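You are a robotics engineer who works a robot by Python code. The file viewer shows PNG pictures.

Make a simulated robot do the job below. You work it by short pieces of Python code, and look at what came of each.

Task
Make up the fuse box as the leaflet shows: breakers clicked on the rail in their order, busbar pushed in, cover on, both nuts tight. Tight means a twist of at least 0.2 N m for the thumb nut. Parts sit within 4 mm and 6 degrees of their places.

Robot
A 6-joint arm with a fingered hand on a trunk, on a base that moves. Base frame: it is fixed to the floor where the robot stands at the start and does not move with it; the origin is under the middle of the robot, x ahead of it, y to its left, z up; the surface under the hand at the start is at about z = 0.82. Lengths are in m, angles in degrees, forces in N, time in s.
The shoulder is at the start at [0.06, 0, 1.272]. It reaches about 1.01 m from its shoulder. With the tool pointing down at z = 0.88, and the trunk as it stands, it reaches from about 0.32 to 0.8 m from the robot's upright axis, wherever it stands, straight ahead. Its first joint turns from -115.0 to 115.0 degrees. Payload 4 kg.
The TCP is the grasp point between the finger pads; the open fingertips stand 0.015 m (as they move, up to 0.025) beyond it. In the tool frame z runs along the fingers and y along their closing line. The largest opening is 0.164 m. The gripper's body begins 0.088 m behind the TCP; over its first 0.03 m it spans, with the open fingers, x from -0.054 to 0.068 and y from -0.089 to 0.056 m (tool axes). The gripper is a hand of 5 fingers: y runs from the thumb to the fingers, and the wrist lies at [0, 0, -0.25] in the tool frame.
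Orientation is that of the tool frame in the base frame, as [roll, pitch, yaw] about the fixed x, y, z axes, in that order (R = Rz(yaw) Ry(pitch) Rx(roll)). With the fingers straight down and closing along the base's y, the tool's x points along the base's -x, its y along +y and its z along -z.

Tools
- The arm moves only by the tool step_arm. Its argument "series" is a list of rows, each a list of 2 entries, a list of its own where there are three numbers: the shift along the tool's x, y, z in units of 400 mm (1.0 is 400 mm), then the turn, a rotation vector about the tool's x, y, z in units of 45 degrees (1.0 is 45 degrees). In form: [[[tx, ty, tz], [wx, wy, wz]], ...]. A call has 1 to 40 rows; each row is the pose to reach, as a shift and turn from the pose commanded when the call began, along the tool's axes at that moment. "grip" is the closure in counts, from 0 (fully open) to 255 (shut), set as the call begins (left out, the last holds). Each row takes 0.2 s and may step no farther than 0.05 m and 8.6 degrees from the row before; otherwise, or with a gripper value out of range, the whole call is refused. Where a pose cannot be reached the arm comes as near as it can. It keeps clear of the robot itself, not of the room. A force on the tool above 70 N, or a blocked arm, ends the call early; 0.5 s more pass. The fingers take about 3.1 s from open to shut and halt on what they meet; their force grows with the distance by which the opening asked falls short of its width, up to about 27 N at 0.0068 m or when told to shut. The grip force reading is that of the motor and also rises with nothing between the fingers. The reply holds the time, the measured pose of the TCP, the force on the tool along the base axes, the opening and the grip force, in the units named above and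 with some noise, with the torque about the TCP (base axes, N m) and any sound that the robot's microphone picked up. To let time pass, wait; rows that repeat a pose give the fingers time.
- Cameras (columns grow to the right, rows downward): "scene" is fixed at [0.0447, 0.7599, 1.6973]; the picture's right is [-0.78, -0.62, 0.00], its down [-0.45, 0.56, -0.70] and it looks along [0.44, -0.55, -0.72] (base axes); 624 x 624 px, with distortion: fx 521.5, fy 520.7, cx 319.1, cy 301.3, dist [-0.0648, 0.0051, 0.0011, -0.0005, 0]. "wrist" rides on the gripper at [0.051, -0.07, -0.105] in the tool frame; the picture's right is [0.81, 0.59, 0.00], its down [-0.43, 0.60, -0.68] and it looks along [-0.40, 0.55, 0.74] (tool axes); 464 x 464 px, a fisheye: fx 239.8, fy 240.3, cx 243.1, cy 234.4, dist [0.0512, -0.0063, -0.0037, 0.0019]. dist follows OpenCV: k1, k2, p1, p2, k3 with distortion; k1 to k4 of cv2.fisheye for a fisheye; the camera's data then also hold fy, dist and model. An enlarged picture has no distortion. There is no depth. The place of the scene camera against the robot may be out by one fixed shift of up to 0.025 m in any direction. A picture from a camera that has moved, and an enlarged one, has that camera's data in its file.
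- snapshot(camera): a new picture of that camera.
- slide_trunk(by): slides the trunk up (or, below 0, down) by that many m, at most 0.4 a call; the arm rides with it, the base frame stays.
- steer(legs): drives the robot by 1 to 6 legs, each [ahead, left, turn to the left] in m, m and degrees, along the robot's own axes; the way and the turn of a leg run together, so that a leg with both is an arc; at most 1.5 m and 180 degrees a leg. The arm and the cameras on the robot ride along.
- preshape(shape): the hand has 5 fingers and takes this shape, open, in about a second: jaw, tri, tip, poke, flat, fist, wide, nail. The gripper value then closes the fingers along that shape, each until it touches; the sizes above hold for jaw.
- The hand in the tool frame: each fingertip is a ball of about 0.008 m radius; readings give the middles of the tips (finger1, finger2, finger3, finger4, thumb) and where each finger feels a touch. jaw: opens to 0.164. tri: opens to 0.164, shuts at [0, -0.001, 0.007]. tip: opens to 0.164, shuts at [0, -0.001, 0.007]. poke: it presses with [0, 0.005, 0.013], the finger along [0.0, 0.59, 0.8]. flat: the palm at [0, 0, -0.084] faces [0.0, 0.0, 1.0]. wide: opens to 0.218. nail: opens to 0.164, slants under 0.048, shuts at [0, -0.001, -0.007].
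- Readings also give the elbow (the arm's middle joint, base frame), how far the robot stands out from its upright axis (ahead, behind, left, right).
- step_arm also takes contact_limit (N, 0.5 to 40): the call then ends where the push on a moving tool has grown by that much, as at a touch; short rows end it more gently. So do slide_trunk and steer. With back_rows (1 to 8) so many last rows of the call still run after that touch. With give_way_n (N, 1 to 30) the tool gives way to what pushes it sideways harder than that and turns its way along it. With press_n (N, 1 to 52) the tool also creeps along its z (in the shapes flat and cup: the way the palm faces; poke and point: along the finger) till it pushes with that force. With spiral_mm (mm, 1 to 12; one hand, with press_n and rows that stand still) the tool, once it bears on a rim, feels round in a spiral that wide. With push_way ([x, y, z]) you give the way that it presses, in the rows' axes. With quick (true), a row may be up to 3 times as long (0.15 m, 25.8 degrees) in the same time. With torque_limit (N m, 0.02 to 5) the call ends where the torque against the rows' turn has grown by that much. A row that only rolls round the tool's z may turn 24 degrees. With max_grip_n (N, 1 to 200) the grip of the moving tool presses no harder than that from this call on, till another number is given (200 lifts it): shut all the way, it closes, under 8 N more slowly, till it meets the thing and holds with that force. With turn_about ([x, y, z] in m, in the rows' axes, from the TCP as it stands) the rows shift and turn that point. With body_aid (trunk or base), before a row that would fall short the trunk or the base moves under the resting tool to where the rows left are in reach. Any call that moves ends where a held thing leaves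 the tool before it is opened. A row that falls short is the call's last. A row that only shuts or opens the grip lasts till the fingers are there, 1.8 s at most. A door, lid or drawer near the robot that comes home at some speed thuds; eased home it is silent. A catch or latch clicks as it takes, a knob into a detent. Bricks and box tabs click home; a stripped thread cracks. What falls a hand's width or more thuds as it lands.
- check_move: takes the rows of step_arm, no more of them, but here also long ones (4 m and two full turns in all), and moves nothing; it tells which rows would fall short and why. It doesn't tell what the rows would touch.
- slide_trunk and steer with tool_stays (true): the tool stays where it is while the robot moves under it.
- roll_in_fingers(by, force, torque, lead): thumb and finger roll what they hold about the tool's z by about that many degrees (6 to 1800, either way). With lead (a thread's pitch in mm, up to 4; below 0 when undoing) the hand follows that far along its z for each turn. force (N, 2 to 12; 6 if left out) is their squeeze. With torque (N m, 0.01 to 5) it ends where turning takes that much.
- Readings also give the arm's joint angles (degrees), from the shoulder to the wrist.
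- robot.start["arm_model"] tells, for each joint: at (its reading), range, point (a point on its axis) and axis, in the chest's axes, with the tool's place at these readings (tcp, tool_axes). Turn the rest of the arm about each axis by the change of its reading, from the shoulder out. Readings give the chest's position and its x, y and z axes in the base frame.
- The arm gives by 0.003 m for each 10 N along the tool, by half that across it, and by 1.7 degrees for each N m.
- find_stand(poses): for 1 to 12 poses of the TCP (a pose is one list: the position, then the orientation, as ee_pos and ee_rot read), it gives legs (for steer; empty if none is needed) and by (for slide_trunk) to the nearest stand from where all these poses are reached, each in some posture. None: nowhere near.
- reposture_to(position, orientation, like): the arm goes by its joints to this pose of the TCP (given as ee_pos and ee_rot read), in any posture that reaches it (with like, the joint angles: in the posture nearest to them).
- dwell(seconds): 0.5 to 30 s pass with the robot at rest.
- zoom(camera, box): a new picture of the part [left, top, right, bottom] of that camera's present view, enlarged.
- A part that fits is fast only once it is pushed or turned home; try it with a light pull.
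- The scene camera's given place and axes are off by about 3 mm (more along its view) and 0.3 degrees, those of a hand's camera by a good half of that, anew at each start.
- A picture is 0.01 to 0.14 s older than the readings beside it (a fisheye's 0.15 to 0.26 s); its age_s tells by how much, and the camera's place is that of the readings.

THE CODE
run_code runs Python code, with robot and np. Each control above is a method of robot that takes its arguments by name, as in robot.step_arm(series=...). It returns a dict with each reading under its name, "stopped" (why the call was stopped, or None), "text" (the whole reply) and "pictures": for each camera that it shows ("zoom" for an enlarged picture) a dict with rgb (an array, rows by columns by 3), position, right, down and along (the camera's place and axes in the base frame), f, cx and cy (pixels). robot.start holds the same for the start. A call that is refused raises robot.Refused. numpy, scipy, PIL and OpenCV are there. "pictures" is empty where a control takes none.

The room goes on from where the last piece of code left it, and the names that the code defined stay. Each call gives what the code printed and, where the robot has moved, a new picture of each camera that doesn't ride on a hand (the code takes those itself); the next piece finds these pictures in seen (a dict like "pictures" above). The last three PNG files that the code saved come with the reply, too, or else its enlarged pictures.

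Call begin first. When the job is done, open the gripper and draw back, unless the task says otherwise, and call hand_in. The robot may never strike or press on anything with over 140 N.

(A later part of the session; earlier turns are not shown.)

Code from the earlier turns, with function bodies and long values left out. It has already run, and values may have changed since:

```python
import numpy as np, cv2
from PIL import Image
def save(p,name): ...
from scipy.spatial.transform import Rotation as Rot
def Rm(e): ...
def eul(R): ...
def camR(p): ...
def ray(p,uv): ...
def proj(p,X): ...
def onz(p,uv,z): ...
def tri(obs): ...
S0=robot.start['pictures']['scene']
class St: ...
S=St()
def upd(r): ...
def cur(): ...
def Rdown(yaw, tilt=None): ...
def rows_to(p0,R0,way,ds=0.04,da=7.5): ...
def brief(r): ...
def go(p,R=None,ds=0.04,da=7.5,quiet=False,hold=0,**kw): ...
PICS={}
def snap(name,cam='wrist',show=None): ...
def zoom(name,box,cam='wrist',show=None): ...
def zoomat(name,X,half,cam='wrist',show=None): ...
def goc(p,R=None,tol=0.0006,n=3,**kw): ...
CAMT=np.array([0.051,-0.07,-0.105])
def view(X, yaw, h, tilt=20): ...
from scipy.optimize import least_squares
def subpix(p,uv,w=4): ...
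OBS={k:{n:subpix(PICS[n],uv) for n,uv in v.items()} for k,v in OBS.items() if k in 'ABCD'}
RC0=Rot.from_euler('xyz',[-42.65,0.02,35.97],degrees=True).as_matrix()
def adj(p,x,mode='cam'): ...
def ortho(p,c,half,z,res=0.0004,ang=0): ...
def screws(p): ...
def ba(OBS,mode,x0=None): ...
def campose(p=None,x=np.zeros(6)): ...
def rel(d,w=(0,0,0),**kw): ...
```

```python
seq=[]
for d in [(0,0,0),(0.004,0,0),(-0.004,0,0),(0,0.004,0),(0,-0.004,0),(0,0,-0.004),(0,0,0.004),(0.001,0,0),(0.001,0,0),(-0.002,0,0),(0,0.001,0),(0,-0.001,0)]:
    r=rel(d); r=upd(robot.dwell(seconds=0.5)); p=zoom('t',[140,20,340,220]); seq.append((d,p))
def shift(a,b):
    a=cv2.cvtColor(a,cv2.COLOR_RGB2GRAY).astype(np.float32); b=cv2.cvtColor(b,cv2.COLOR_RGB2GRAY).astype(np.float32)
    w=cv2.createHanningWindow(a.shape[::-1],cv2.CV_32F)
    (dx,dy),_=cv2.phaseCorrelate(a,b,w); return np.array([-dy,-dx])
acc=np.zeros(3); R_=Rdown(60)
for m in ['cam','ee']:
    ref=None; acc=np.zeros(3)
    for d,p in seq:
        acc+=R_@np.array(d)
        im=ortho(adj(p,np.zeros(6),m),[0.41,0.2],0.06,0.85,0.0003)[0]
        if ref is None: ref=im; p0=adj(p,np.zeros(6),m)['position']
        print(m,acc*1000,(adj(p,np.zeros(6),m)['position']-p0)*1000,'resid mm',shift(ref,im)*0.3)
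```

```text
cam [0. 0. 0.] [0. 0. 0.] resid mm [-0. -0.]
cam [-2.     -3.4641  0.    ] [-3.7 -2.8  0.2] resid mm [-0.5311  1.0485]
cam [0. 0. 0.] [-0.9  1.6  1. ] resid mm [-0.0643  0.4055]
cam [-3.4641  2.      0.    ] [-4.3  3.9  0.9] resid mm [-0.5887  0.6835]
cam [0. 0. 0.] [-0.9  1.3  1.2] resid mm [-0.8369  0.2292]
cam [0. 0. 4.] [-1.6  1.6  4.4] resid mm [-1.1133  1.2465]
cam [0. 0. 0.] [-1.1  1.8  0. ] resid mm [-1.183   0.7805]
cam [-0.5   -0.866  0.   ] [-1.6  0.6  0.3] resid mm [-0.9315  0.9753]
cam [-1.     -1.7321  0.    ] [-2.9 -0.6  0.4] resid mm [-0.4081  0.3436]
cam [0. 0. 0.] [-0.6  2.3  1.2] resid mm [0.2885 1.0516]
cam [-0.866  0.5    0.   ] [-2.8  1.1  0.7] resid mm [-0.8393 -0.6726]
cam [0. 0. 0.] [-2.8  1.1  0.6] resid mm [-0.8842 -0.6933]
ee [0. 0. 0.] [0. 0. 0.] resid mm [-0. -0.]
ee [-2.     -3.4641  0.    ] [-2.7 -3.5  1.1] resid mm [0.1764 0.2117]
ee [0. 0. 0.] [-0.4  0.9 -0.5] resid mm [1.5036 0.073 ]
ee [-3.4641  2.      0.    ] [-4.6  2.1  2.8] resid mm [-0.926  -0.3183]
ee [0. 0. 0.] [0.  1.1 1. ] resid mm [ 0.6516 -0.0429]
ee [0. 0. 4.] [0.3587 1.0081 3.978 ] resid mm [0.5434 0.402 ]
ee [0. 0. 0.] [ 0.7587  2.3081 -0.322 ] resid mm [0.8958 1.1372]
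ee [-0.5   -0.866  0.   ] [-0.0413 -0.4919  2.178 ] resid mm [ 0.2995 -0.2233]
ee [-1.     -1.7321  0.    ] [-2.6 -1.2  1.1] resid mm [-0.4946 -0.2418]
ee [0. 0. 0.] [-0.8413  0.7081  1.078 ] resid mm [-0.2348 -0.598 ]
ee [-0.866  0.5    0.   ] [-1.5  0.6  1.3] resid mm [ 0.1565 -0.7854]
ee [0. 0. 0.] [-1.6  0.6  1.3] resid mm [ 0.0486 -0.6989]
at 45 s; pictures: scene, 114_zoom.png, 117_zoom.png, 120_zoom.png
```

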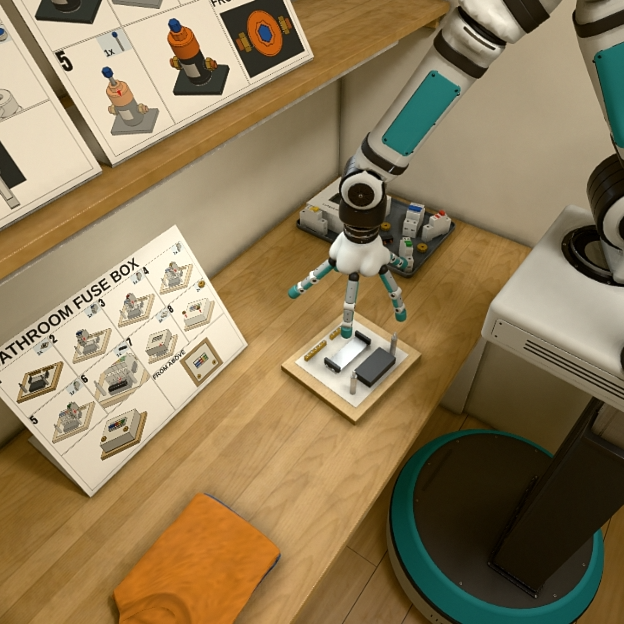

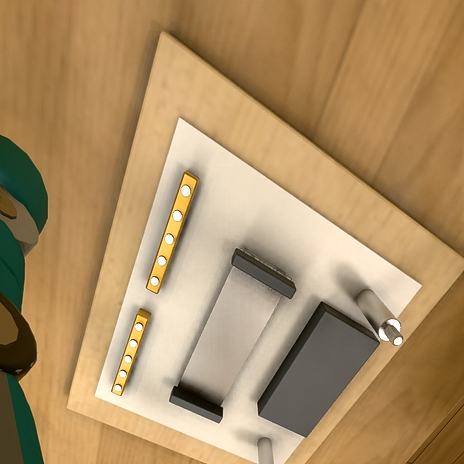

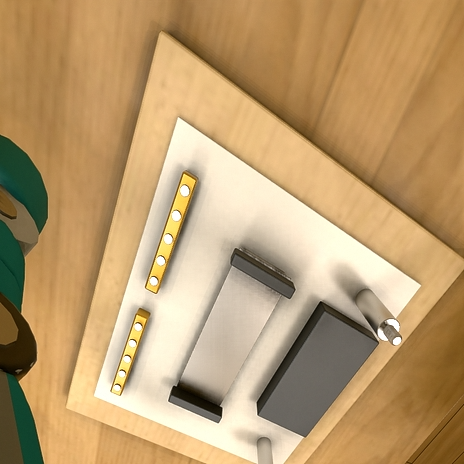

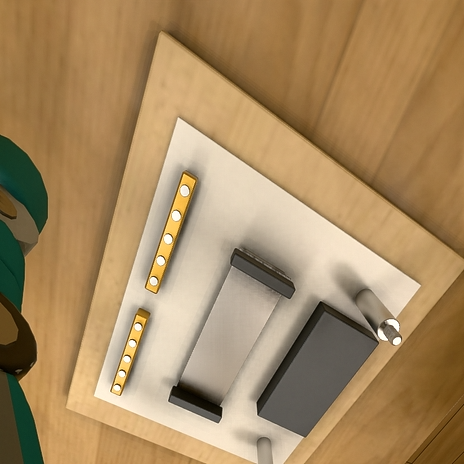

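```python
S.cp,S.cR=cur()
def go(p,R=None,ds=0.04,da=7.5,quiet=False,hold=0,gain=0.3,**kw):
    p0,R0=S.cp,S.cR
    if R is None: R=R0
    p=np.array(p,float)
    rows=rows_to(p0,R0,[(p,R)],ds,da); rows+=[rows[-1]]*hold
    if len(rows)>40:
        pm=(p0+p)/2; Rmid=R0@Rot.from_rotvec(Rot.from_matrix(R0.T@R).as_rotvec()/2).as_matrix()
        r=go(pm,Rmid,ds,da,True,0,gain,**kw)
        if r['stopped']: brief(r); return r
        return go(p,R,ds,da,quiet,hold,gain,**kw)
    r=upd(robot.step_arm(series=rows,**kw))
    pm,Rmm=cur(); F=np.array(r['ft_force'])
    if r['stopped'] or 'press_n' in kw or 'give_way_n' in kw or np.linalg.norm(pm-p)>0.008:
        S.cp=pm-F*np.array([0.00015,0.00015,0.0003])*(np.linalg.norm(F)>3); 
        S.cR=R if (np.degrees(Rot.from_matrix(R.T@Rmm).magnitude())<0.8) else Rmm
    else:
        g=gain if np.linalg.norm(F)<3 else 0
        S.cp=p+g*(pm-p); S.cR=R@Rot.from_rotvec(g*Rot.from_matrix(R.T@Rmm).as_rotvec()).as_matrix()
    if not quiet: brief(r)
    return r
def mv(d,**kw):
    kw.setdefault('gain',0); return go(S.cp+np.array(d,float),S.cR,**kw)
def grip(g,n=1,quiet=False,**kw):
    r=upd(robot.step_arm(series=[[[0,0,0],[0,0,0]]]*n,grip=int(g),**kw))
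    if not quiet: brief(r)
    return r
go([0.41,0.19,1.05],Rdown(0))
ims=[]
for sh in ['nail','tip','tri']:
    upd(robot.preshape(shape=sh))
    for g in [60,120,180,215,240]:
        r=grip(g,3,True); print(sh,g,r['gripper_width'],r['fingertips'])
        if g in(180,): ims.append(snap('t')['rgb'])
Image.fromarray(np.hstack(ims)).save('a.png')
```

```text
t 47.4 pos [0.4107, 0.1898, 1.0511] rot [179.9, 0.1, -179.9] F [-0.3, 0.3, -0.2] T [-0.02, -0.01, 0.03] w 0.1639 ff 0.0 stop None
nail 60 0.1226 [[0.1131, -0.037, -0.0113], [0.0407, 0.0574, 0.0073], [-0.041, 0.0576, 0.0068], [-0.1125, -0.0369, -0.0115], [-0.0004, -0.0709, 0.0065]]
nail 120 0.0866 [[0.1133, -0.0369, -0.0113], [0.0297, 0.041, 0.007], [-0.03, 0.0415, 0.0072], [-0.1132, -0.0359, -0.0109], [-0.0005, -0.0511, 0.0063]]
nail 180 0.0482 [[0.1132, -0.0373, -0.0108], [0.0194, 0.0257, -0.0072], [-0.0183, 0.0257, -0.0062], [-0.1129, -0.0367, -0.0112], [0.0, -0.0317, -0.0065]]
nail 215 0.026 [[0.1121, -0.0363, -0.0101], [0.0116, 0.0168, -0.0079], [-0.0123, 0.0162, -0.0078], [-0.1126, -0.0359, -0.0099], [-0.0002, -0.0219, -0.007]]
nail 240 0.0097 [[0.1123, -0.0368, -0.0113], [0.0085, 0.0102, -0.0075], [-0.0075, 0.01, -0.007], [-0.1127, -0.0365, -0.0112], [0.0002, -0.0117, -0.0074]]
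tip 60 0.1232 [[0.1123, -0.0368, -0.0113], [0.0407, 0.0574, 0.0068], [-0.0407, 0.0571, 0.0067], [-0.1127, -0.0365, -0.0112], [0.0001, -0.0707, 0.0065]]
tip 120 0.0859 [[0.1123, -0.0368, -0.0113], [0.0297, 0.041, 0.0074], [-0.0294, 0.0415, 0.0064], [-0.1127, -0.0365, -0.0112], [0.0, -0.0508, 0.0069]]
tip 180 0.0479 [[0.1123, -0.0368, -0.0113], [0.0181, 0.0259, 0.0058], [-0.0188, 0.0257, 0.0056], [-0.1122, -0.0375, -0.011], [-0.0004, -0.0321, 0.0076]]
tip 215 0.0256 [[0.1104, -0.0344, -0.0082], [0.0118, 0.0158, 0.0058], [-0.0119, 0.0159, 0.0057], [-0.1087, -0.036, -0.0085], [0.0003, -0.0199, 0.0076]]
tip 240 0.0103 [[0.1118, -0.0354, -0.0111], [0.0068, 0.01, 0.0061], [-0.0082, 0.0095, 0.0058], [-0.112, -0.0371, -0.0096], [-0.0006, -0.0122, 0.0064]]
tri 60 0.1227 [[0.1094, -0.0349, -0.0067], [0.0408, 0.0573, 0.0061], [-0.0414, 0.0565, 0.0068], [-0.1104, -0.0361, -0.008], [0.0001, -0.0704, 0.007]]
tri 120 0.0853 [[0.1093, -0.0355, -0.0083], [0.0301, 0.0414, 0.0062], [-0.0299, 0.0415, 0.0067], [-0.111, -0.0363, -0.0091], [0.0004, -0.051, 0.0069]]
tri 180 0.0478 [[0.1093, -0.0355, -0.0083], [0.02, 0.0257, 0.0066], [-0.0176, 0.0253, 0.0068], [-0.1119, -0.0371, -0.01], [-0.0001, -0.0325, 0.0067]]
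tri 215 0.0264 [[0.1117, -0.0359, -0.0086], [0.0126, 0.0167, 0.0056], [-0.0123, 0.0171, 0.0053], [-0.1131, -0.0359, -0.0113], [0.0001, -0.021, 0.0057]]
tri 240 0.0097 [[0.1097, -0.0356, -0.008], [0.0081, 0.01, 0.005], [-0.0078, 0.0107, 0.006], [-0.1092, -0.0359, -0.0064], [0.0004, -0.0114, 0.0069]]
at 77 s; pictures: scene, a.png
```

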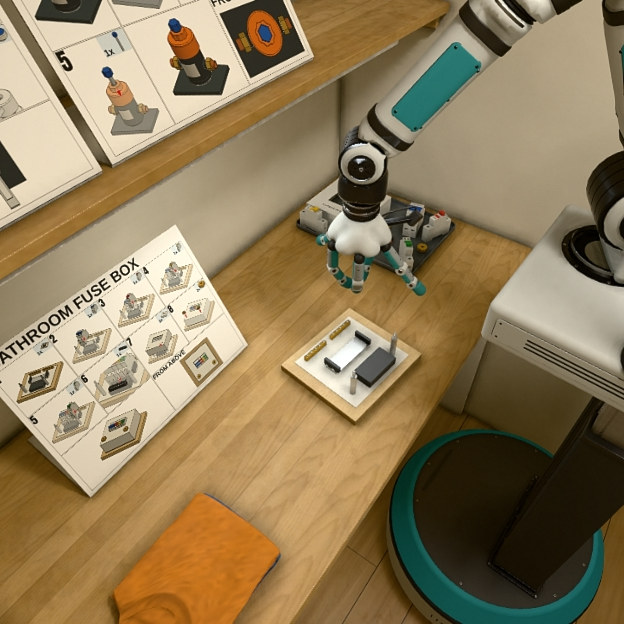

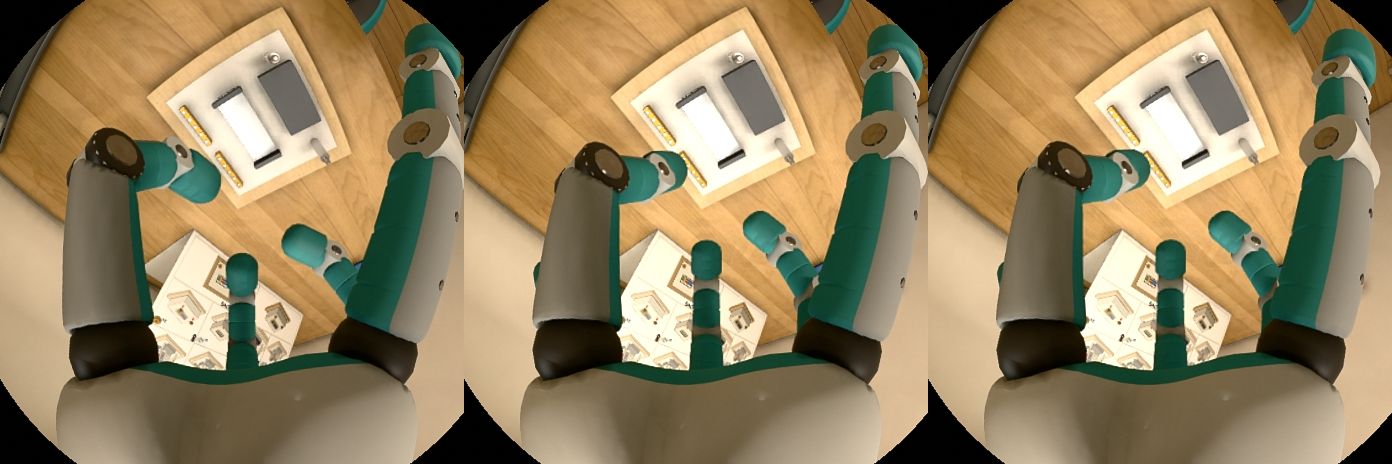

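```python
for uv in [(0,447),(200,289),(285,222),(470,226),(530,246),(480,340),(300,610)]: print(uv,onz(S0,uv,0.82))
grip(0,3)
# lean the hand so that its camera looks ahead at the shelf
def Rlook(yaw,pitch,az):
    ax=np.array([np.sin(np.radians(az)),-np.cos(np.radians(az)),0])
    return Rot.from_rotvec(ax*np.radians(pitch)).as_matrix()@Rdown(yaw)
r=go([0.46,0.0,1.12],Rdown(-70))
snap('s1',show='a.png')
r=go([0.52,-0.02,1.14],Rlook(-70,35,-16))
snap('s2',show='b.png')
```

```text
(0, 447) [0.8097 0.7679 0.82  ]
(200, 289) [0.8293 0.2383 0.82  ]
(285, 222) [ 0.8441 -0.0896  0.82  ]
(470, 226) [ 0.4349 -0.396   0.82  ]
(530, 246) [ 0.2693 -0.4195  0.82  ]
(480, 340) [ 0.2271 -0.037   0.82  ]
(300, 610) [0.1944 0.6185 0.82  ]
t 80.2 pos [0.4106, 0.19, 1.0507] rot [179.9, 0.1, -180.0] F [0.5, 0.9, -0.2] T [-0.02, 0.03, -0.03] w 0.1631 ff 0.0 stop None
t 82.7 pos [0.4611, -0.0011, 1.1179] rot [180.0, -0.2, 109.8] F [-0.7, 0.1, 0.0] T [0.02, 0.0, -0.01] w 0.1631 ff 0.0 stop None
t 84.1 pos [0.5197, -0.0202, 1.1393] rot [150.4, 19.8, 105.0] F [-0.7, -0.3, 1.0] T [0.03, -0.04, 0.01] w 0.1631 ff 0.0 stop None
at 84 s; pictures: scene, a.png, b.png
```

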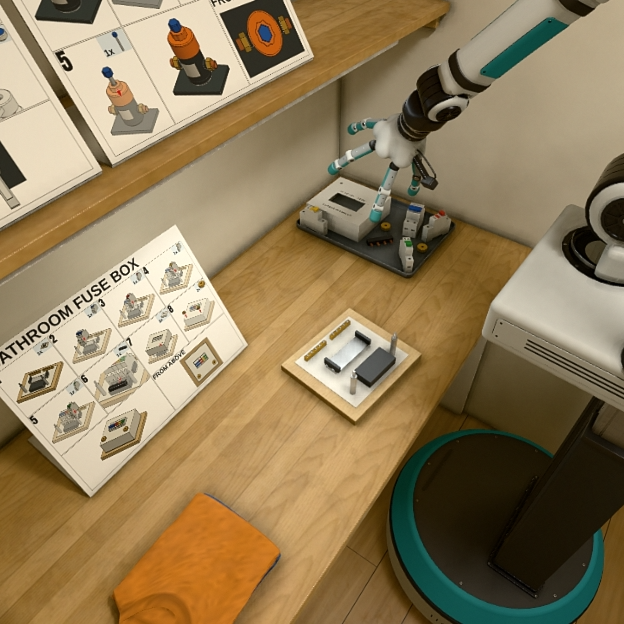

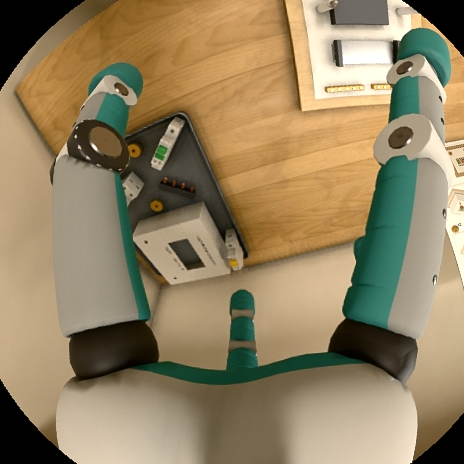

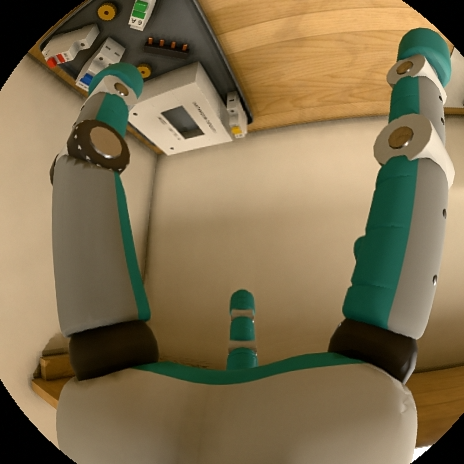

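```python
z=zoom('sh',[380,0,480,100],'scene','a.png')
z2=zoom('sh2',[10,320,110,420],'wrist','b.png')
print(tri([(PICS['s2'],(31,381)),(S0,(447,11))]))
print(tri([(PICS['s2'],(160,156)),(PICS['s1'],(156,286))]))
print(tri([(PICS['s1'],(15,90)),(S0,(531,246))]))
print(onz(PICS['s1'],(15,90),.82),onz(PICS['s1'],(156,286),.82),onz(PICS['s1'],(300,256),.82),onz(PICS['s2'],(300,122),.82))
o,d=ray(PICS['s2'],(190,367)); print(o+d*(0.85-o[0])/d[0])
o,d=ray(PICS['s2'],(440,370)); print(o+d*(0.85-o[0])/d[0])
```

```text
(array([ 0.5881, -0.3793,  1.3464]), [6.87, 6.87])
(array([ 0.6791, -0.2197,  0.9715]), [11.49, 11.49])
(array([ 0.2563, -0.357 ,  0.8643]), [2.93, 2.93])
[ 0.243  -0.3993  0.82  ] [ 0.8651 -0.3902  0.82  ] [0.8483 0.0401 0.82  ] [0.845  0.0205 0.82  ]
[ 0.85   -0.229   1.3487]
[0.85   0.275  1.3545]
at 84 s; pictures: a.png, b.png
```

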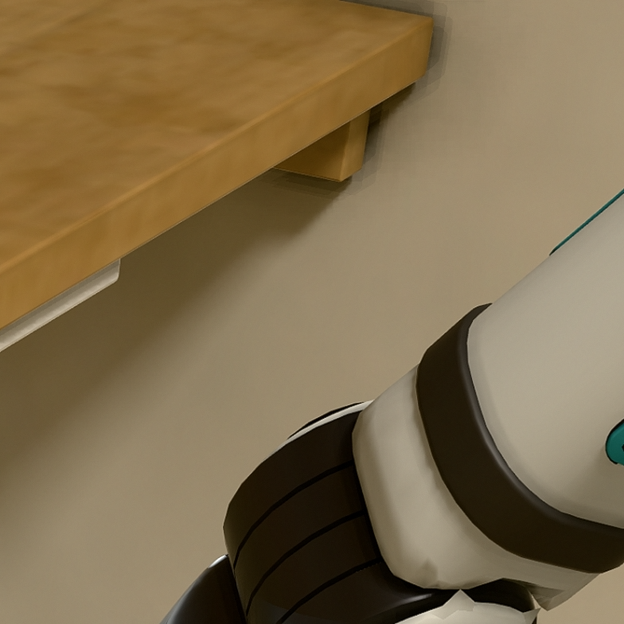

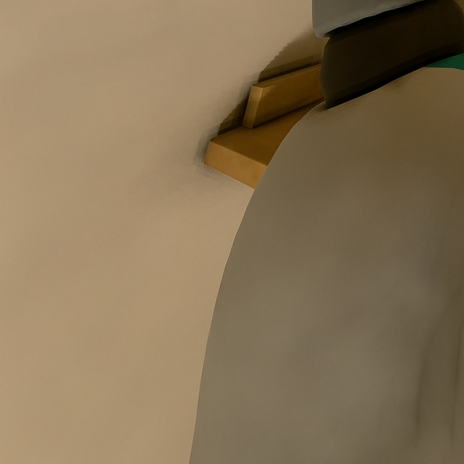

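```python
AM=robot.start['arm_model']
def fk(q,chest):
    P=np.array(AM['point'],float); A=np.array(AM['axis'],float); at=np.array(AM['at'])
    T=np.eye(4); pts=[]
    for i in range(7):
        pts.append((T@np.r_[P[i],1])[:3])
        if np.linalg.norm(A[i])>0:
            R=Rot.from_rotvec(A[i]/np.linalg.norm(A[i])*np.radians(q[i]-at[i])).as_matrix()
            M=np.eye(4); M[:3,:3]=R; M[:3,3]=P[i]-R@P[i]; T=T@M
    tcp=(T@np.r_[AM['tcp'],1])[:3]; Rt=T[:3,:3]@np.array(AM['tool_axes']).T
    return np.array(pts)+chest,tcp+chest,Rt
def ik(p,R,q0=None,chest=None):
    q0=np.array(S.last['joint angles'] if q0 is None else q0,float); chest=np.array(S.last['chest position'] if chest is None else chest)
    def f(q):
        _,t,Rt=fk(q,chest); return np.r_[(t-p)*100,Rot.from_matrix(Rt.T@R).as_rotvec()*10,(q-q0)*1e-4]
    s=least_squares(f,q0); return s.x,np.linalg.norm(s.fun[:6])
def clear(p,R,dz=0,q0=None):
    chest=np.array(S.last['chest position'])+[0,0,dz]
    q,e=ik(np.array(p,float),R,q0,chest); pts,t,Rt=fk(q,chest)
    seg=np.vstack([np.linspace(pts[3],pts[5],30),np.linspace(pts[5],pts[6],5)])
    dx=np.maximum(0.585-seg[:,0],0); dz_=np.maximum(1.33-seg[:,2],0)
    return dict(q=q.round(0),err=round(e,3),shelf=round(float(np.hypot(dx,dz_).min()-0.055),3),elbow=pts[3].round(3))
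for p in [(0.5,-0.2,1.05),(0.76,-0.11,0.89),(0.76,-0.11,0.96),(0.7,-0.2,0.98),(0.57,-0.28,0.98),(0.41,0.19,0.88),(0.33,0.19,0.87)]:
    for dz in [0,-0.1]:
        print(p,dz,clear(p,Rdown(-70),dz))
go([0.46,-0.1,1.08],Rdown(-70))
go([0.50,-0.19,1.03],Rdown(-70))
upd(robot.dwell(seconds=0.5))
snap('tf0',show='a.png')
zoomat('t0',[0.55,-0.23,0.85],90,show='b.png')
zoomat('t0b',[0.72,-0.19,0.85],70,show='c.png')
```

```text
(0.5, -0.2, 1.05) 0 {'q': array([ 24.,  25.,  -0., 113.,  -0.,  42., -44.]), 'err': np.float64(0.0), 'shelf': 0.035, 'elbow': array([ 0.228, -0.078,  1.576])}
(0.5, -0.2, 1.05) -0.1 {'q': array([ 24.,  16.,  -0., 110.,  -0.,  55., -44.]), 'err': np.float64(0.0), 'shelf': 0.035, 'elbow': array([ 0.179, -0.055,  1.503])}
(0.76, -0.11, 0.89) 0 {'q': array([  9.,  75.,   0.,  49.,  -0.,  57., -29.]), 'err': np.float64(0.0), 'shelf': 0.03, 'elbow': array([ 0.405, -0.055,  1.33 ])}
(0.76, -0.11, 0.89) -0.1 {'q': array([  9.,  64.,  -0.,  54.,  -0.,  62., -29.]), 'err': np.float64(0.0), 'shelf': 0.053, 'elbow': array([ 0.389, -0.052,  1.294])}
(0.76, -0.11, 0.96) 0 {'q': array([  9.,  67.,   0.,  53.,  -0.,  60., -29.]), 'err': np.float64(0.0), 'shelf': -0.019, 'elbow': array([ 0.394, -0.053,  1.377])}
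(0.76, -0.11, 0.96) -0.1 {'q': array([  9.,  58.,   0.,  54.,  -0.,  68., -29.]), 'err': np.float64(0.0), 'shelf': 0.009, 'elbow': array([ 0.376, -0.05 ,  1.326])}
(0.7, -0.2, 0.98) 0 {'q': array([ 17.,  57.,  -0.,  68.,  -0.,  55., -37.]), 'err': np.float64(0.0), 'shelf': -0.028, 'elbow': array([ 0.363, -0.095,  1.431])}
(0.7, -0.2, 0.98) -0.1 {'q': array([ 17.,  49.,   0.,  67.,  -0.,  64., -37.]), 'err': np.float64(0.0), 'shelf': -0.005, 'elbow': array([ 0.338, -0.088,  1.375])}
(0.57, -0.28, 0.98) 0 {'q': array([ 29.,  45.,  -0.,  92.,  -0.,  43., -49.]), 'err': np.float64(0.0), 'shelf': 0.027, 'elbow': array([ 0.301, -0.133,  1.497])}
(0.57, -0.28, 0.98) -0.1 {'q': array([ 29.,  35.,   0.,  92.,  -0.,  53., -49.]), 'err': np.float64(0.0), 'shelf': 0.036, 'elbow': array([ 0.265, -0.113,  1.44 ])}
(0.41, 0.19, 0.88) 0 {'q': array([-29.,  41.,   0., 124.,  -0.,  14.,   9.]), 'err': np.float64(0.0), 'shelf': 0.172, 'elbow': array([0.29 , 0.124, 1.512])}
(0.41, 0.19, 0.88) -0.1 {'q': array([-29.,  25.,   0., 129.,  -0.,  26.,   9.]), 'err': np.float64(0.0), 'shelf': 0.194, 'elbow': array([0.223, 0.088, 1.475])}
(0.33, 0.19, 0.87) 0 {'q': array([-35.,  40.,  -0., 135.,  -0.,   5.,  15.]), 'err': np.float64(0.0), 'shelf': 0.229, 'elbow': array([0.269, 0.146, 1.519])}
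(0.33, 0.19, 0.87) -0.1 {'q': array([-35.,  21.,   0., 140.,  -0.,  19.,  15.]), 'err': np.float64(0.0), 'shelf': 0.257, 'elbow': array([0.191, 0.092, 1.489])}
t 85.7 pos [0.4612, -0.0993, 1.0815] rot [-179.9, -0.3, 110.1] F [-0.4, -0.2, 0.0] T [-0.01, -0.01, 0.03] w 0.1631 ff 0.0 stop None
t 87.4 pos [0.5015, -0.1924, 1.0305] rot [179.9, 0.0, 110.0] F [-0.3, 0.6, -0.2] T [0.0, 0.01, -0.01] w 0.1631 ff 0.1 stop None
at 88 s; pictures: scene, a.png, b.png, c.png
```

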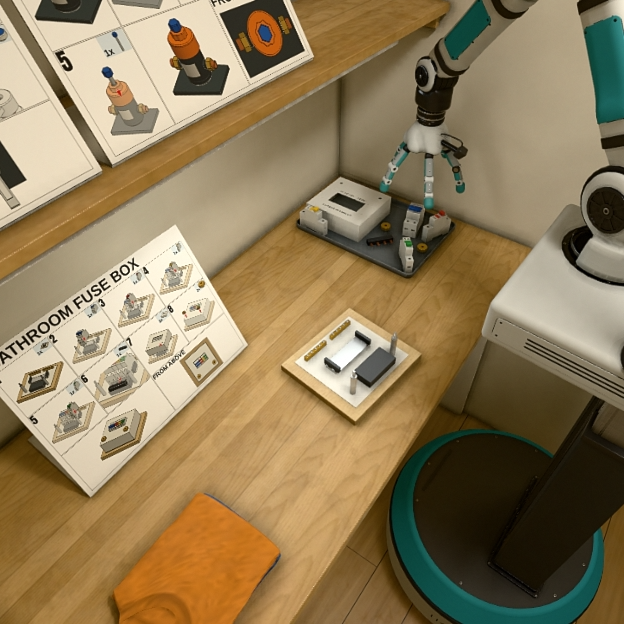

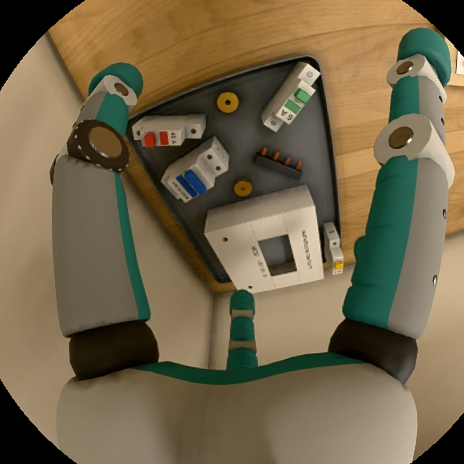

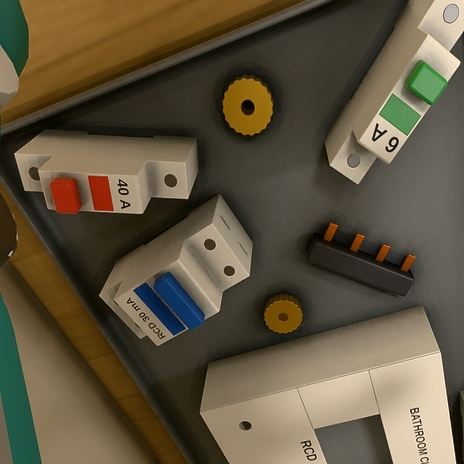

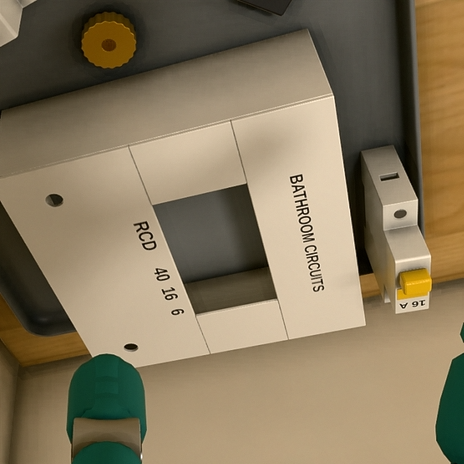

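```python
r=upd(robot.slide_trunk(by=-0.11,tool_stays=True)); print(r['text']); S.cp,S.cR=cur()
def shot(name,X,half):
    return zoomat(name,X,half)
views=[((0.50,-0.22,0.99),-70),((0.50,-0.22,0.99),-130),((0.53,-0.2,0.99),-190),((0.55,-0.16,0.99),-130)]
for i,(p,yw) in enumerate(views):
    print(clear(p,Rdown(yw)))
    go(p,Rdown(yw)); upd(robot.dwell(seconds=0.5))
    snap('tf%d'%(i+1)); shot('t%d'%(i+1),[0.52,-0.29,0.86],70)
Image.fromarray(np.hstack([PICS['t1']['rgb'],PICS['t2']['rgb']])).save('a.png')
Image.fromarray(np.hstack([PICS['t3']['rgb'],PICS['t4']['rgb']])).save('b.png')
Image.fromarray(np.hstack([PICS['tf3']['rgb'],PICS['tf4']['rgb']])).save('c.png')
```

```text
clock: 90.3
ee_pos: [0.5015, -0.1923, 1.0307]
ee_rot: [179.9, 0.0, 110.0]
ft_force: [-0.1, -0.1, 0.3]
ft_torque: [0.0, -0.03, 0.01]
gripper_width: 0.1631
finger_force: 0.1
shape: tri
fingertips: [[0.1105, -0.0357, -0.0086], [0.0525, 0.0728, 0.0067], [-0.0528, 0.0729, 0.0063], [-0.1122, -0.0373, -0.0111], [-0.0002, -0.0902, 0.0075]]
joint angles: [23.7, 15.7, 0.0, 111.2, 0.1, 53.0, -43.8]
elbow: [0.1821, -0.0546, 1.4928]
trunk travel left (down, up): [-0.69, 0.3]
robot x, y, heading: [0.0002, -0.0021, 0.1]
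stands out: [0.599, 0.308, 0.308, 0.322]
chest position: [0.0012, -0.0005, 1.1641]
chest axes: [[1.0, 0.0, -0.0012], [0.0, 1.0, -0.0002], [0.0012, 0.0002, 1.0]]
{'q': array([ 26.,  21.,   0., 111.,  -0.,  48., -46.]), 'err': np.float64(0.0), 'shelf': 0.069, 'elbow': array([ 0.206, -0.075,  1.48 ])}
t 91.1 pos [0.4996, -0.2192, 0.9892] rot [179.8, -0.1, 110.0] F [0.4, -0.5, -0.2] T [0.01, 0.01, 0.01] w 0.1631 ff 0.1 stop None
{'q': array([ 26.,  21.,  -0., 111.,  -0.,  48.,  14.]), 'err': np.float64(0.0), 'shelf': 0.069, 'elbow': array([ 0.206, -0.075,  1.48 ])}
t 93.6 pos [0.5001, -0.2199, 0.99] rot [179.7, 0.1, 49.9] F [-0.3, 0.1, -0.1] T [0.03, 0.02, 0.0] w 0.1631 ff 0.0 stop None
{'q': array([ 23.,  24.,  -0., 107.,  -0.,  50.,  77.]), 'err': np.float64(0.0), 'shelf': 0.05, 'elbow': array([ 0.223, -0.071,  1.472])}
t 96.0 pos [0.5286, -0.2011, 0.9898] rot [179.9, -0.2, -10.2] F [0.5, 0.0, 0.1] T [0.01, 0.01, 0.0] w 0.1631 ff 0.1 stop None
{'q': array([ 18.,  24.,  -0., 106.,  -0.,  50.,  22.]), 'err': np.float64(0.0), 'shelf': 0.038, 'elbow': array([ 0.231, -0.058,  1.47 ])}
t 99.0 pos [0.5493, -0.1603, 0.9913] rot [-179.8, -0.1, 50.0] F [0.1, 0.1, 0.7] T [0.01, -0.01, 0.0] w 0.1631 ff 0.1 stop None
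at 99 s; pictures: scene, a.png, b.png, c.png
```

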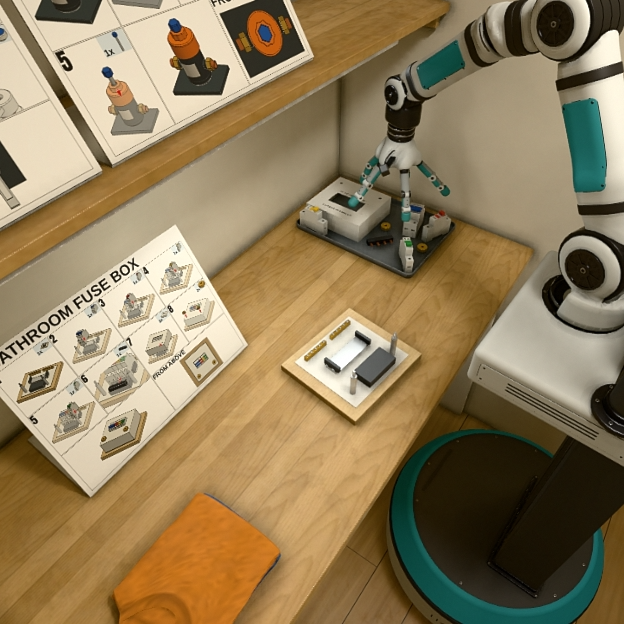

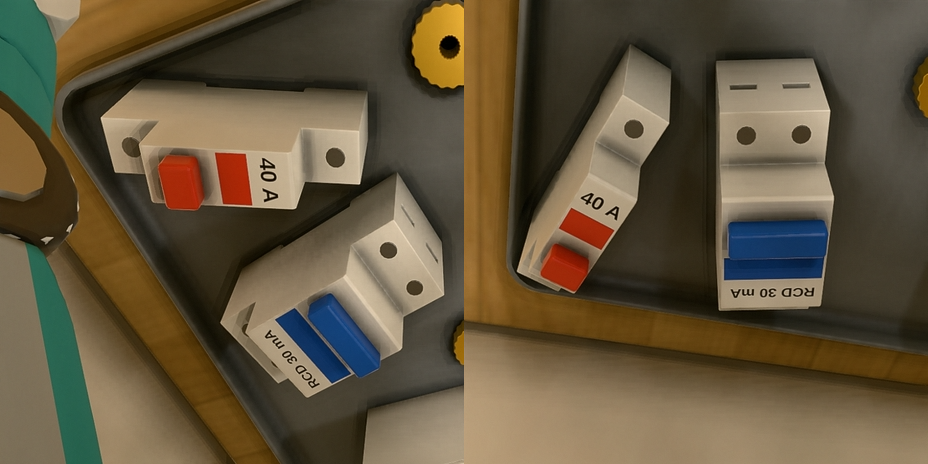

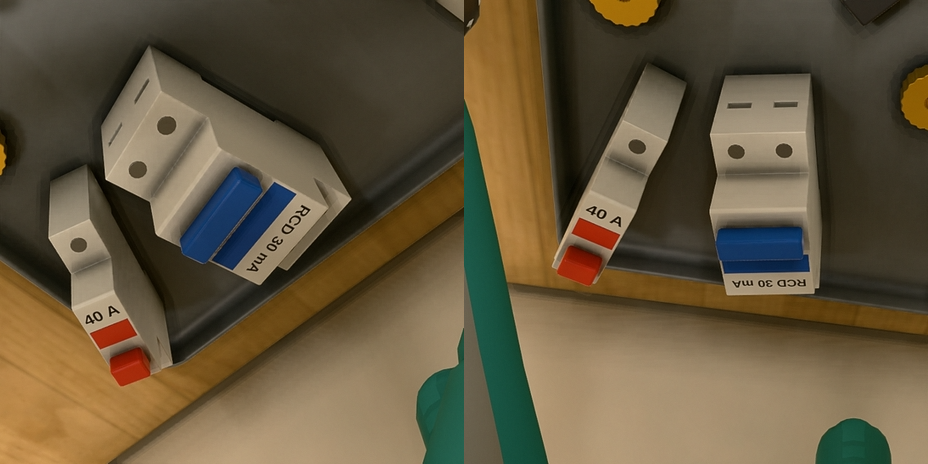

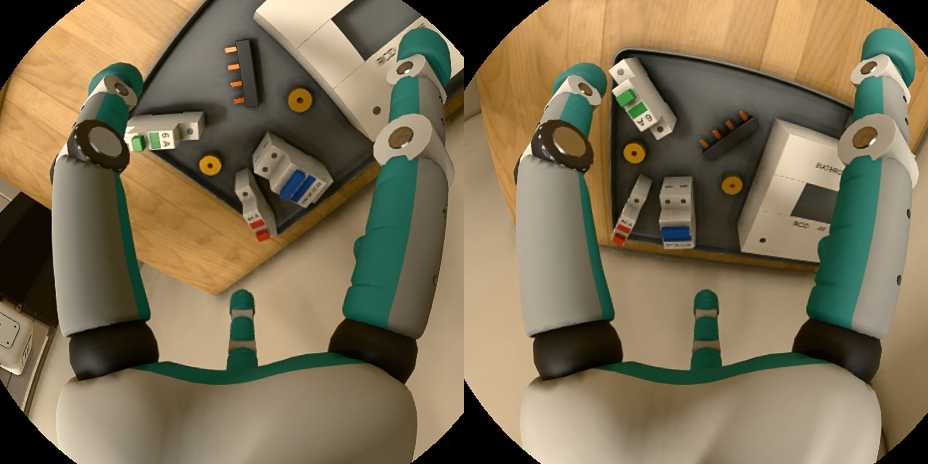

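```python
def dot(p,uv,w=16,dark=True):
    g=np.asarray(p['rgb']).astype(float).mean(2); u,v=int(uv[0]),int(uv[1])
    sub=g[v-w:v+w+1,u-w:u+w+1]; c=g[v-1:v+2,u-1:u+2].mean(); bg=np.percentile(sub,75 if dark else 25)
    m=((sub<(c+bg)/2) if dark else (sub>(c+bg)/2)).astype(np.uint8)
    n,l=cv2.connectedComponents(m,connectivity=4); yy,xx=np.nonzero(l==l[w,w])
    out=np.array([xx.mean()+u-w,yy.mean()+v-w])
    return out if np.linalg.norm(out-uv)<2.5 else np.array(uv,float)
O2={'b1':{'t0':(210,244),'t1':(388,250),'t2':(282,135),'t3':(138,169),'t4':(272,152)},
'b2':{'t0':(229,270),'t1':(414,288),'t2':(337,134),'t3':(167,125),'t4':(320,150)},
'r1':{'t0':(171,181),'t1':(335,157),'t2':(170,129),'t3':(79,245),'t4':(173,147)}}
O2={k:{n:dot(PICS[n],uv) for n,uv in v.items()} for k,v in O2.items()}
O2.update({'bt1':{'t0':(114,302),'t1':(246,334),'t2':(258,310),'t3':(259,284),'t4':(261,294)},
'bt2':{'t0':(154,346),'t1':(306,397),'t2':(357,306),'t3':(328,205),'t4':(346,293)},
'bb1':{'t0':(219,194),'t1':(397,173),'t2':(252,60),'t4':(260,75)},
'bb2':{'t2':(349,58),'t3':(149,45),'t4':(346,73),'t1':(441,240)},
'bs1':{'t0':(222,231),'t1':(399,232),'t2':(252,112),'t3':(105,179),'t4':(247,133)},
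'bs2':{'t0':(253,272),'t1':(444,293),'t2':(366,110),'t3':(162,90),'t4':(350,132)},
'rt1':{'t0':(136,175),'t1':(291,151),'t2':(123,178),'t3':(72,308),'t4':(124,193)},
'rt2':{'t0':(143,213),'t1':(296,209),'t2':(170,201),'t3':(113,291),'t4':(167,205)},
})
for n in ['q0','q1','q2','q3','q4']:
    pass
# screw heads on the brass bars
SC={'s1':{'q0':(111,271),'q1':(236,370),'q2':(266,382),'q3':(346,307),'q4':(177,149),'p1':(115,310),'p2':(104,202)}}
ALL=dict(OBS); ALL.update(O2)
def ba2(OBS,sp=0.0005,sr=0.0008,spx=0.6):
    keys=list(OBS); names=sorted({n for k in keys for n in OBS[k]})
    X0=np.array([tri([(PICS[n],uv) for n,uv in OBS[k].items()])[0] for k in keys])
    base={}
    for n in names:
        a=adj(PICS[n],np.zeros(6),'cam'); b=adj(PICS[n],np.zeros(6),'ee'); a['position']=(a['position']+b['position'])/2; base[n]=a
    def f(v):
        x=v[:6]; D=v[6:6+6*len(names)].reshape(-1,6); X=v[6+6*len(names):].reshape(-1,3); out=[]
        Q={n:adj(base[n],x+D[i]) for i,n in enumerate(names)}
        for n in names:
            ks=[i for i,k in enumerate(keys) if n in OBS[k]]
            out+=list(((proj(Q[n],X[ks])-np.array([OBS[keys[i]][n] for i in ks]))/spx).ravel())
        return np.r_[out,x[:3]/0.0015,x[3:]/0.003,(D[:,:3]/sp).ravel(),(D[:,3:]/sr).ravel()]
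    s=least_squares(f,np.r_[np.zeros(6+6*len(names)),X0.ravel()],x_scale=0.001,loss='soft_l1',f_scale=2)
    cov=np.linalg.inv(s.jac.T@s.jac)
    return s.x[:6],dict(zip(keys,s.x[6+6*len(names):].reshape(-1,3))),s.fun,np.sqrt(np.diag(cov))[:6]
x,X,res,sd=ba2(ALL); print(x,sd,np.sqrt(np.mean(res**2)))
for k,v in X.items(): print(k,v)
```

```text
[-0.0006  0.001   0.0009 -0.0025  0.0025  0.0011] [0.0006 0.0012 0.0013 0.0021 0.0023 0.0024] 2.194983459686296
A [0.4754 0.1133 0.8436]
B [0.4873 0.2864 0.8424]
C [0.3242 0.2967 0.8431]
D [0.3129 0.1242 0.8427]
b1 [ 0.5241 -0.2392  0.8717]
b2 [ 0.5414 -0.2344  0.8716]
r1 [ 0.488  -0.2457  0.8719]
bt1 [ 0.5305 -0.2938  0.894 ]
bt2 [ 0.5646 -0.2853  0.8924]
bb1 [ 0.5138 -0.2337  0.829 ]
bb2 [ 0.5475 -0.2247  0.8277]
bs1 [ 0.5149 -0.2316  0.8759]
bs2 [ 0.5479 -0.2248  0.8705]
rt1 [ 0.4763 -0.2533  0.8936]
rt2 [ 0.4922 -0.258   0.8941]
at 99 s; pictures: none, as the robot has not moved
```

```python
go([0.48,-0.05,1.0],Rdown(-94),quiet=True)
views=[((0.42,0.19,0.94),-94),((0.33,0.20,0.95),-54),((0.40,0.31,0.94),-150),((0.45,0.11,0.94),20)]
for i,(p,yw) in enumerate(views):
    go([p[0],p[1],0.98],Rdown(yw),quiet=True)
    go(p,Rdown(yw)); upd(robot.dwell(seconds=0.5))
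    snap('uf%d'%i); shot('u%d'%i,[0.415,0.2,0.85],75); shot('uw%d'%i,[0.40,0.2,0.85],130)
    mv([0,0,0.04],quiet=True)
Image.fromarray(np.hstack([PICS['u0']['rgb'],PICS['u1']['rgb']])).save('a.png')
Image.fromarray(np.hstack([PICS['u2']['rgb'],PICS['u3']['rgb']])).save('b.png')
```

```text
t 104.4 pos [0.4199, 0.1879, 0.9413] rot [-179.9, 0.0, 86.0] F [-0.7, -0.5, -0.8] T [0.0, -0.03, 0.02] w 0.1631 ff 0.0 stop None
t 107.9 pos [0.3294, 0.2013, 0.9477] rot [-180.0, 0.2, 126.0] F [-0.6, 0.1, -0.8] T [-0.01, 0.0, -0.01] w 0.1631 ff 0.1 stop None
t 113.0 pos [0.4, 0.3114, 0.9412] rot [-179.8, 0.0, 30.0] F [0.8, -0.6, 0.6] T [0.01, -0.03, 0.02] w 0.1631 ff 0.1 stop None
t 120.3 pos [0.4468, 0.109, 0.9401] rot [179.8, 0.1, -160.2] F [-0.7, 0.4, 0.6] T [-0.02, 0.0, -0.01] w 0.1631 ff 0.0 stop None
at 122 s; pictures: scene, a.png, b.png
```

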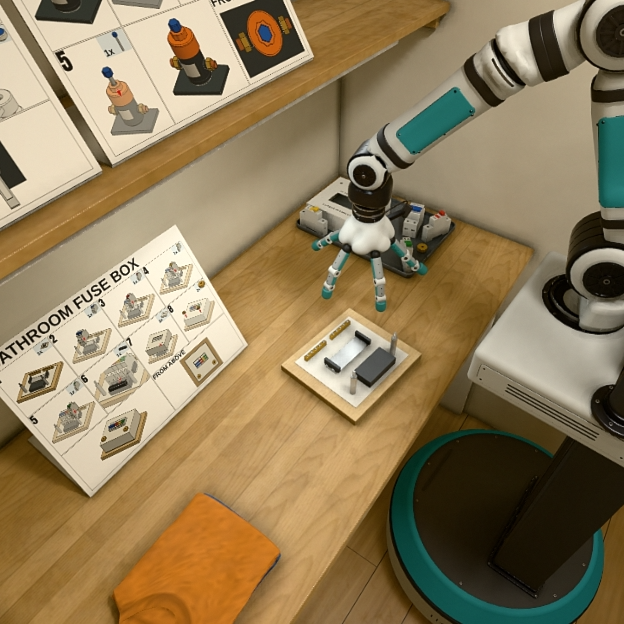

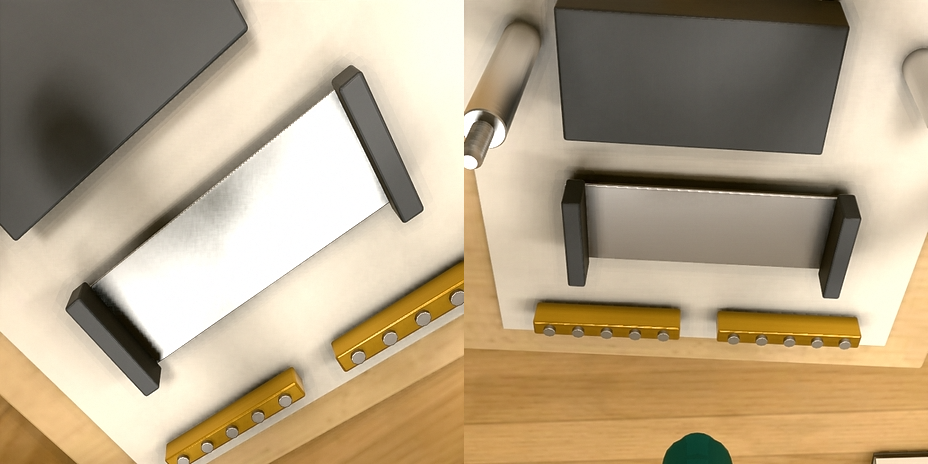

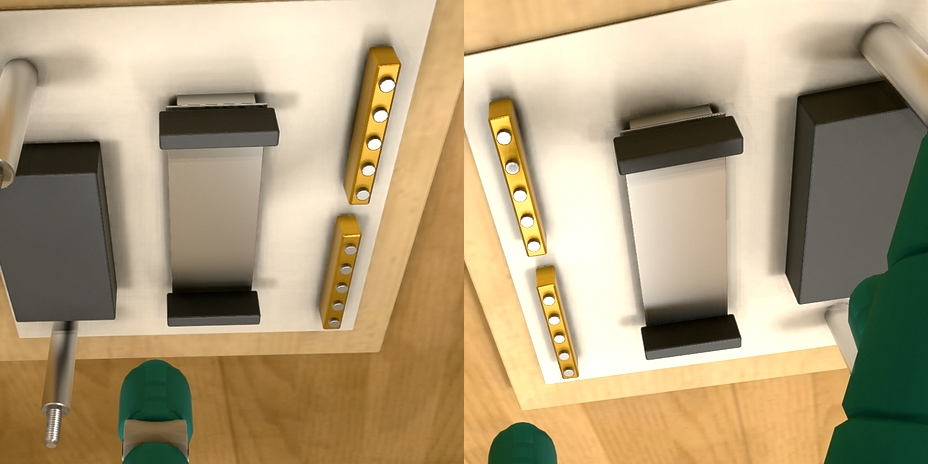

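```python
def Rz(a): return Rot.from_euler('z',a,degrees=True).as_matrix()
PO=np.array([0.4002,0.2052,0.843]); PY=-3.9
def toP(X): return (np.array(X)-PO)@Rz(PY)
def T(d): 
    X,e=tri([(adj(PICS[n],x),uv) for n,uv in d.items()]); return toP(X)*1000,e
print('blk FL',T({'q1':(316,215),'q0':(322,321),'q4':(313,263),'u0':(247,28),'u1':(357,153),'u2':(98,175)}))
print('blk FR',T({'q1':(165,220),'q0':(259,193),'q4':(249,371),'u0':(14,240),'u1':(102,139),'u2':(115,319),'u3':(347,126)}))
print('blk NR',T({'q1':(153,118),'q4':(295,398),'u1':(91,11),'u2':(16,320)}))
print('blk NL',T({'q1':(327,110),'q0':(386,286),'q4':(371,301),'u1':(384,26)}))
print('stopL far out',T({'u0':(422,213),'u1':(375,298),'u2':(279,130),'u3':(183,360)}))
print('stopL far in',T({'u0':(405,222),'u1':(360,297),'u2':(276,145),'u3':(182,348)}))
print('stopL near in',T({'u0':(343,82),'u1':(378,217),'u2':(160,149),'u3':(276,336)}))
print('stopR far out',T({'u0':(147,396),'u1':(105,285),'u2':(259,323),'u3':(153,161)}))
print('stopR near out',T({'u0':(66,310),'u1':(98,202),'u2':(168,326),'u3':(279,138)}))
print('stopR near in',T({'u0':(83,304),'u1':(115,203),'u2':(167,314),'u3':(278,153)}))
print('studR tip',T({'q0':(304,144),'q1':(111,183),'q2':(84,348),'q3':(189,436),'q4':(260,458),'u1':(7,161),'u2':(51,445)}))
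print('studL tip',T({'q0':(396,379),'q1':(417,171),'q2':(167,58),'q3':(27,264),'q4':(391,299)}))
```

```text
blk FL (array([-30.0059,  18.7023,  11.6275]), [15.76, 16.89, 66.75, 14.99, 16.16, 6.66])
blk FR (array([-28.9712, -37.4274,  35.4932]), [10.49, 15.39, 55.55, 5.22, 13.65, 6.13, 19.21])
blk NR (array([-67.4973, -23.0758,  52.1001]), [22.01, 41.8, 27.05, 11.35])
blk NL (array([-72.7449,   7.3501,  35.9382]), [21.96, 16.55, 58.78, 22.62])
stopL far out (array([32.1445, 51.9408, 21.4032]), [0.75, 0.42, 1.04, 0.56])
stopL far in (array([31.87  , 46.0583, 20.8766]), [0.28, 0.88, 0.99, 0.79])
stopL near in (array([-7.3017, 46.0734, 21.005 ]), [1.49, 1.26, 0.85, 1.02])
stopR far out (array([ 32.4082, -51.0342,  21.3155]), [0.24, 0.41, 0.81, 0.77])
stopR near out (array([ -7.0159, -51.146 ,  21.651 ]), [0.01, 0.24, 0.64, 0.53])
stopR near in (array([ -6.4478, -45.2273,  20.8727]), [1.36, 0.51, 1.75, 0.24])
studR tip (array([-47.7955, -40.3427, 100.5942]), [27.46, 17.38, 3.62, 11.98, 67.57, 28.53, 17.16])
studL tip (array([-53.0159,  32.6714,  82.78  ]), [16.41, 23.02, 31.21, 31.49, 97.55])
at 122 s; pictures: none, as the robot has not moved
```

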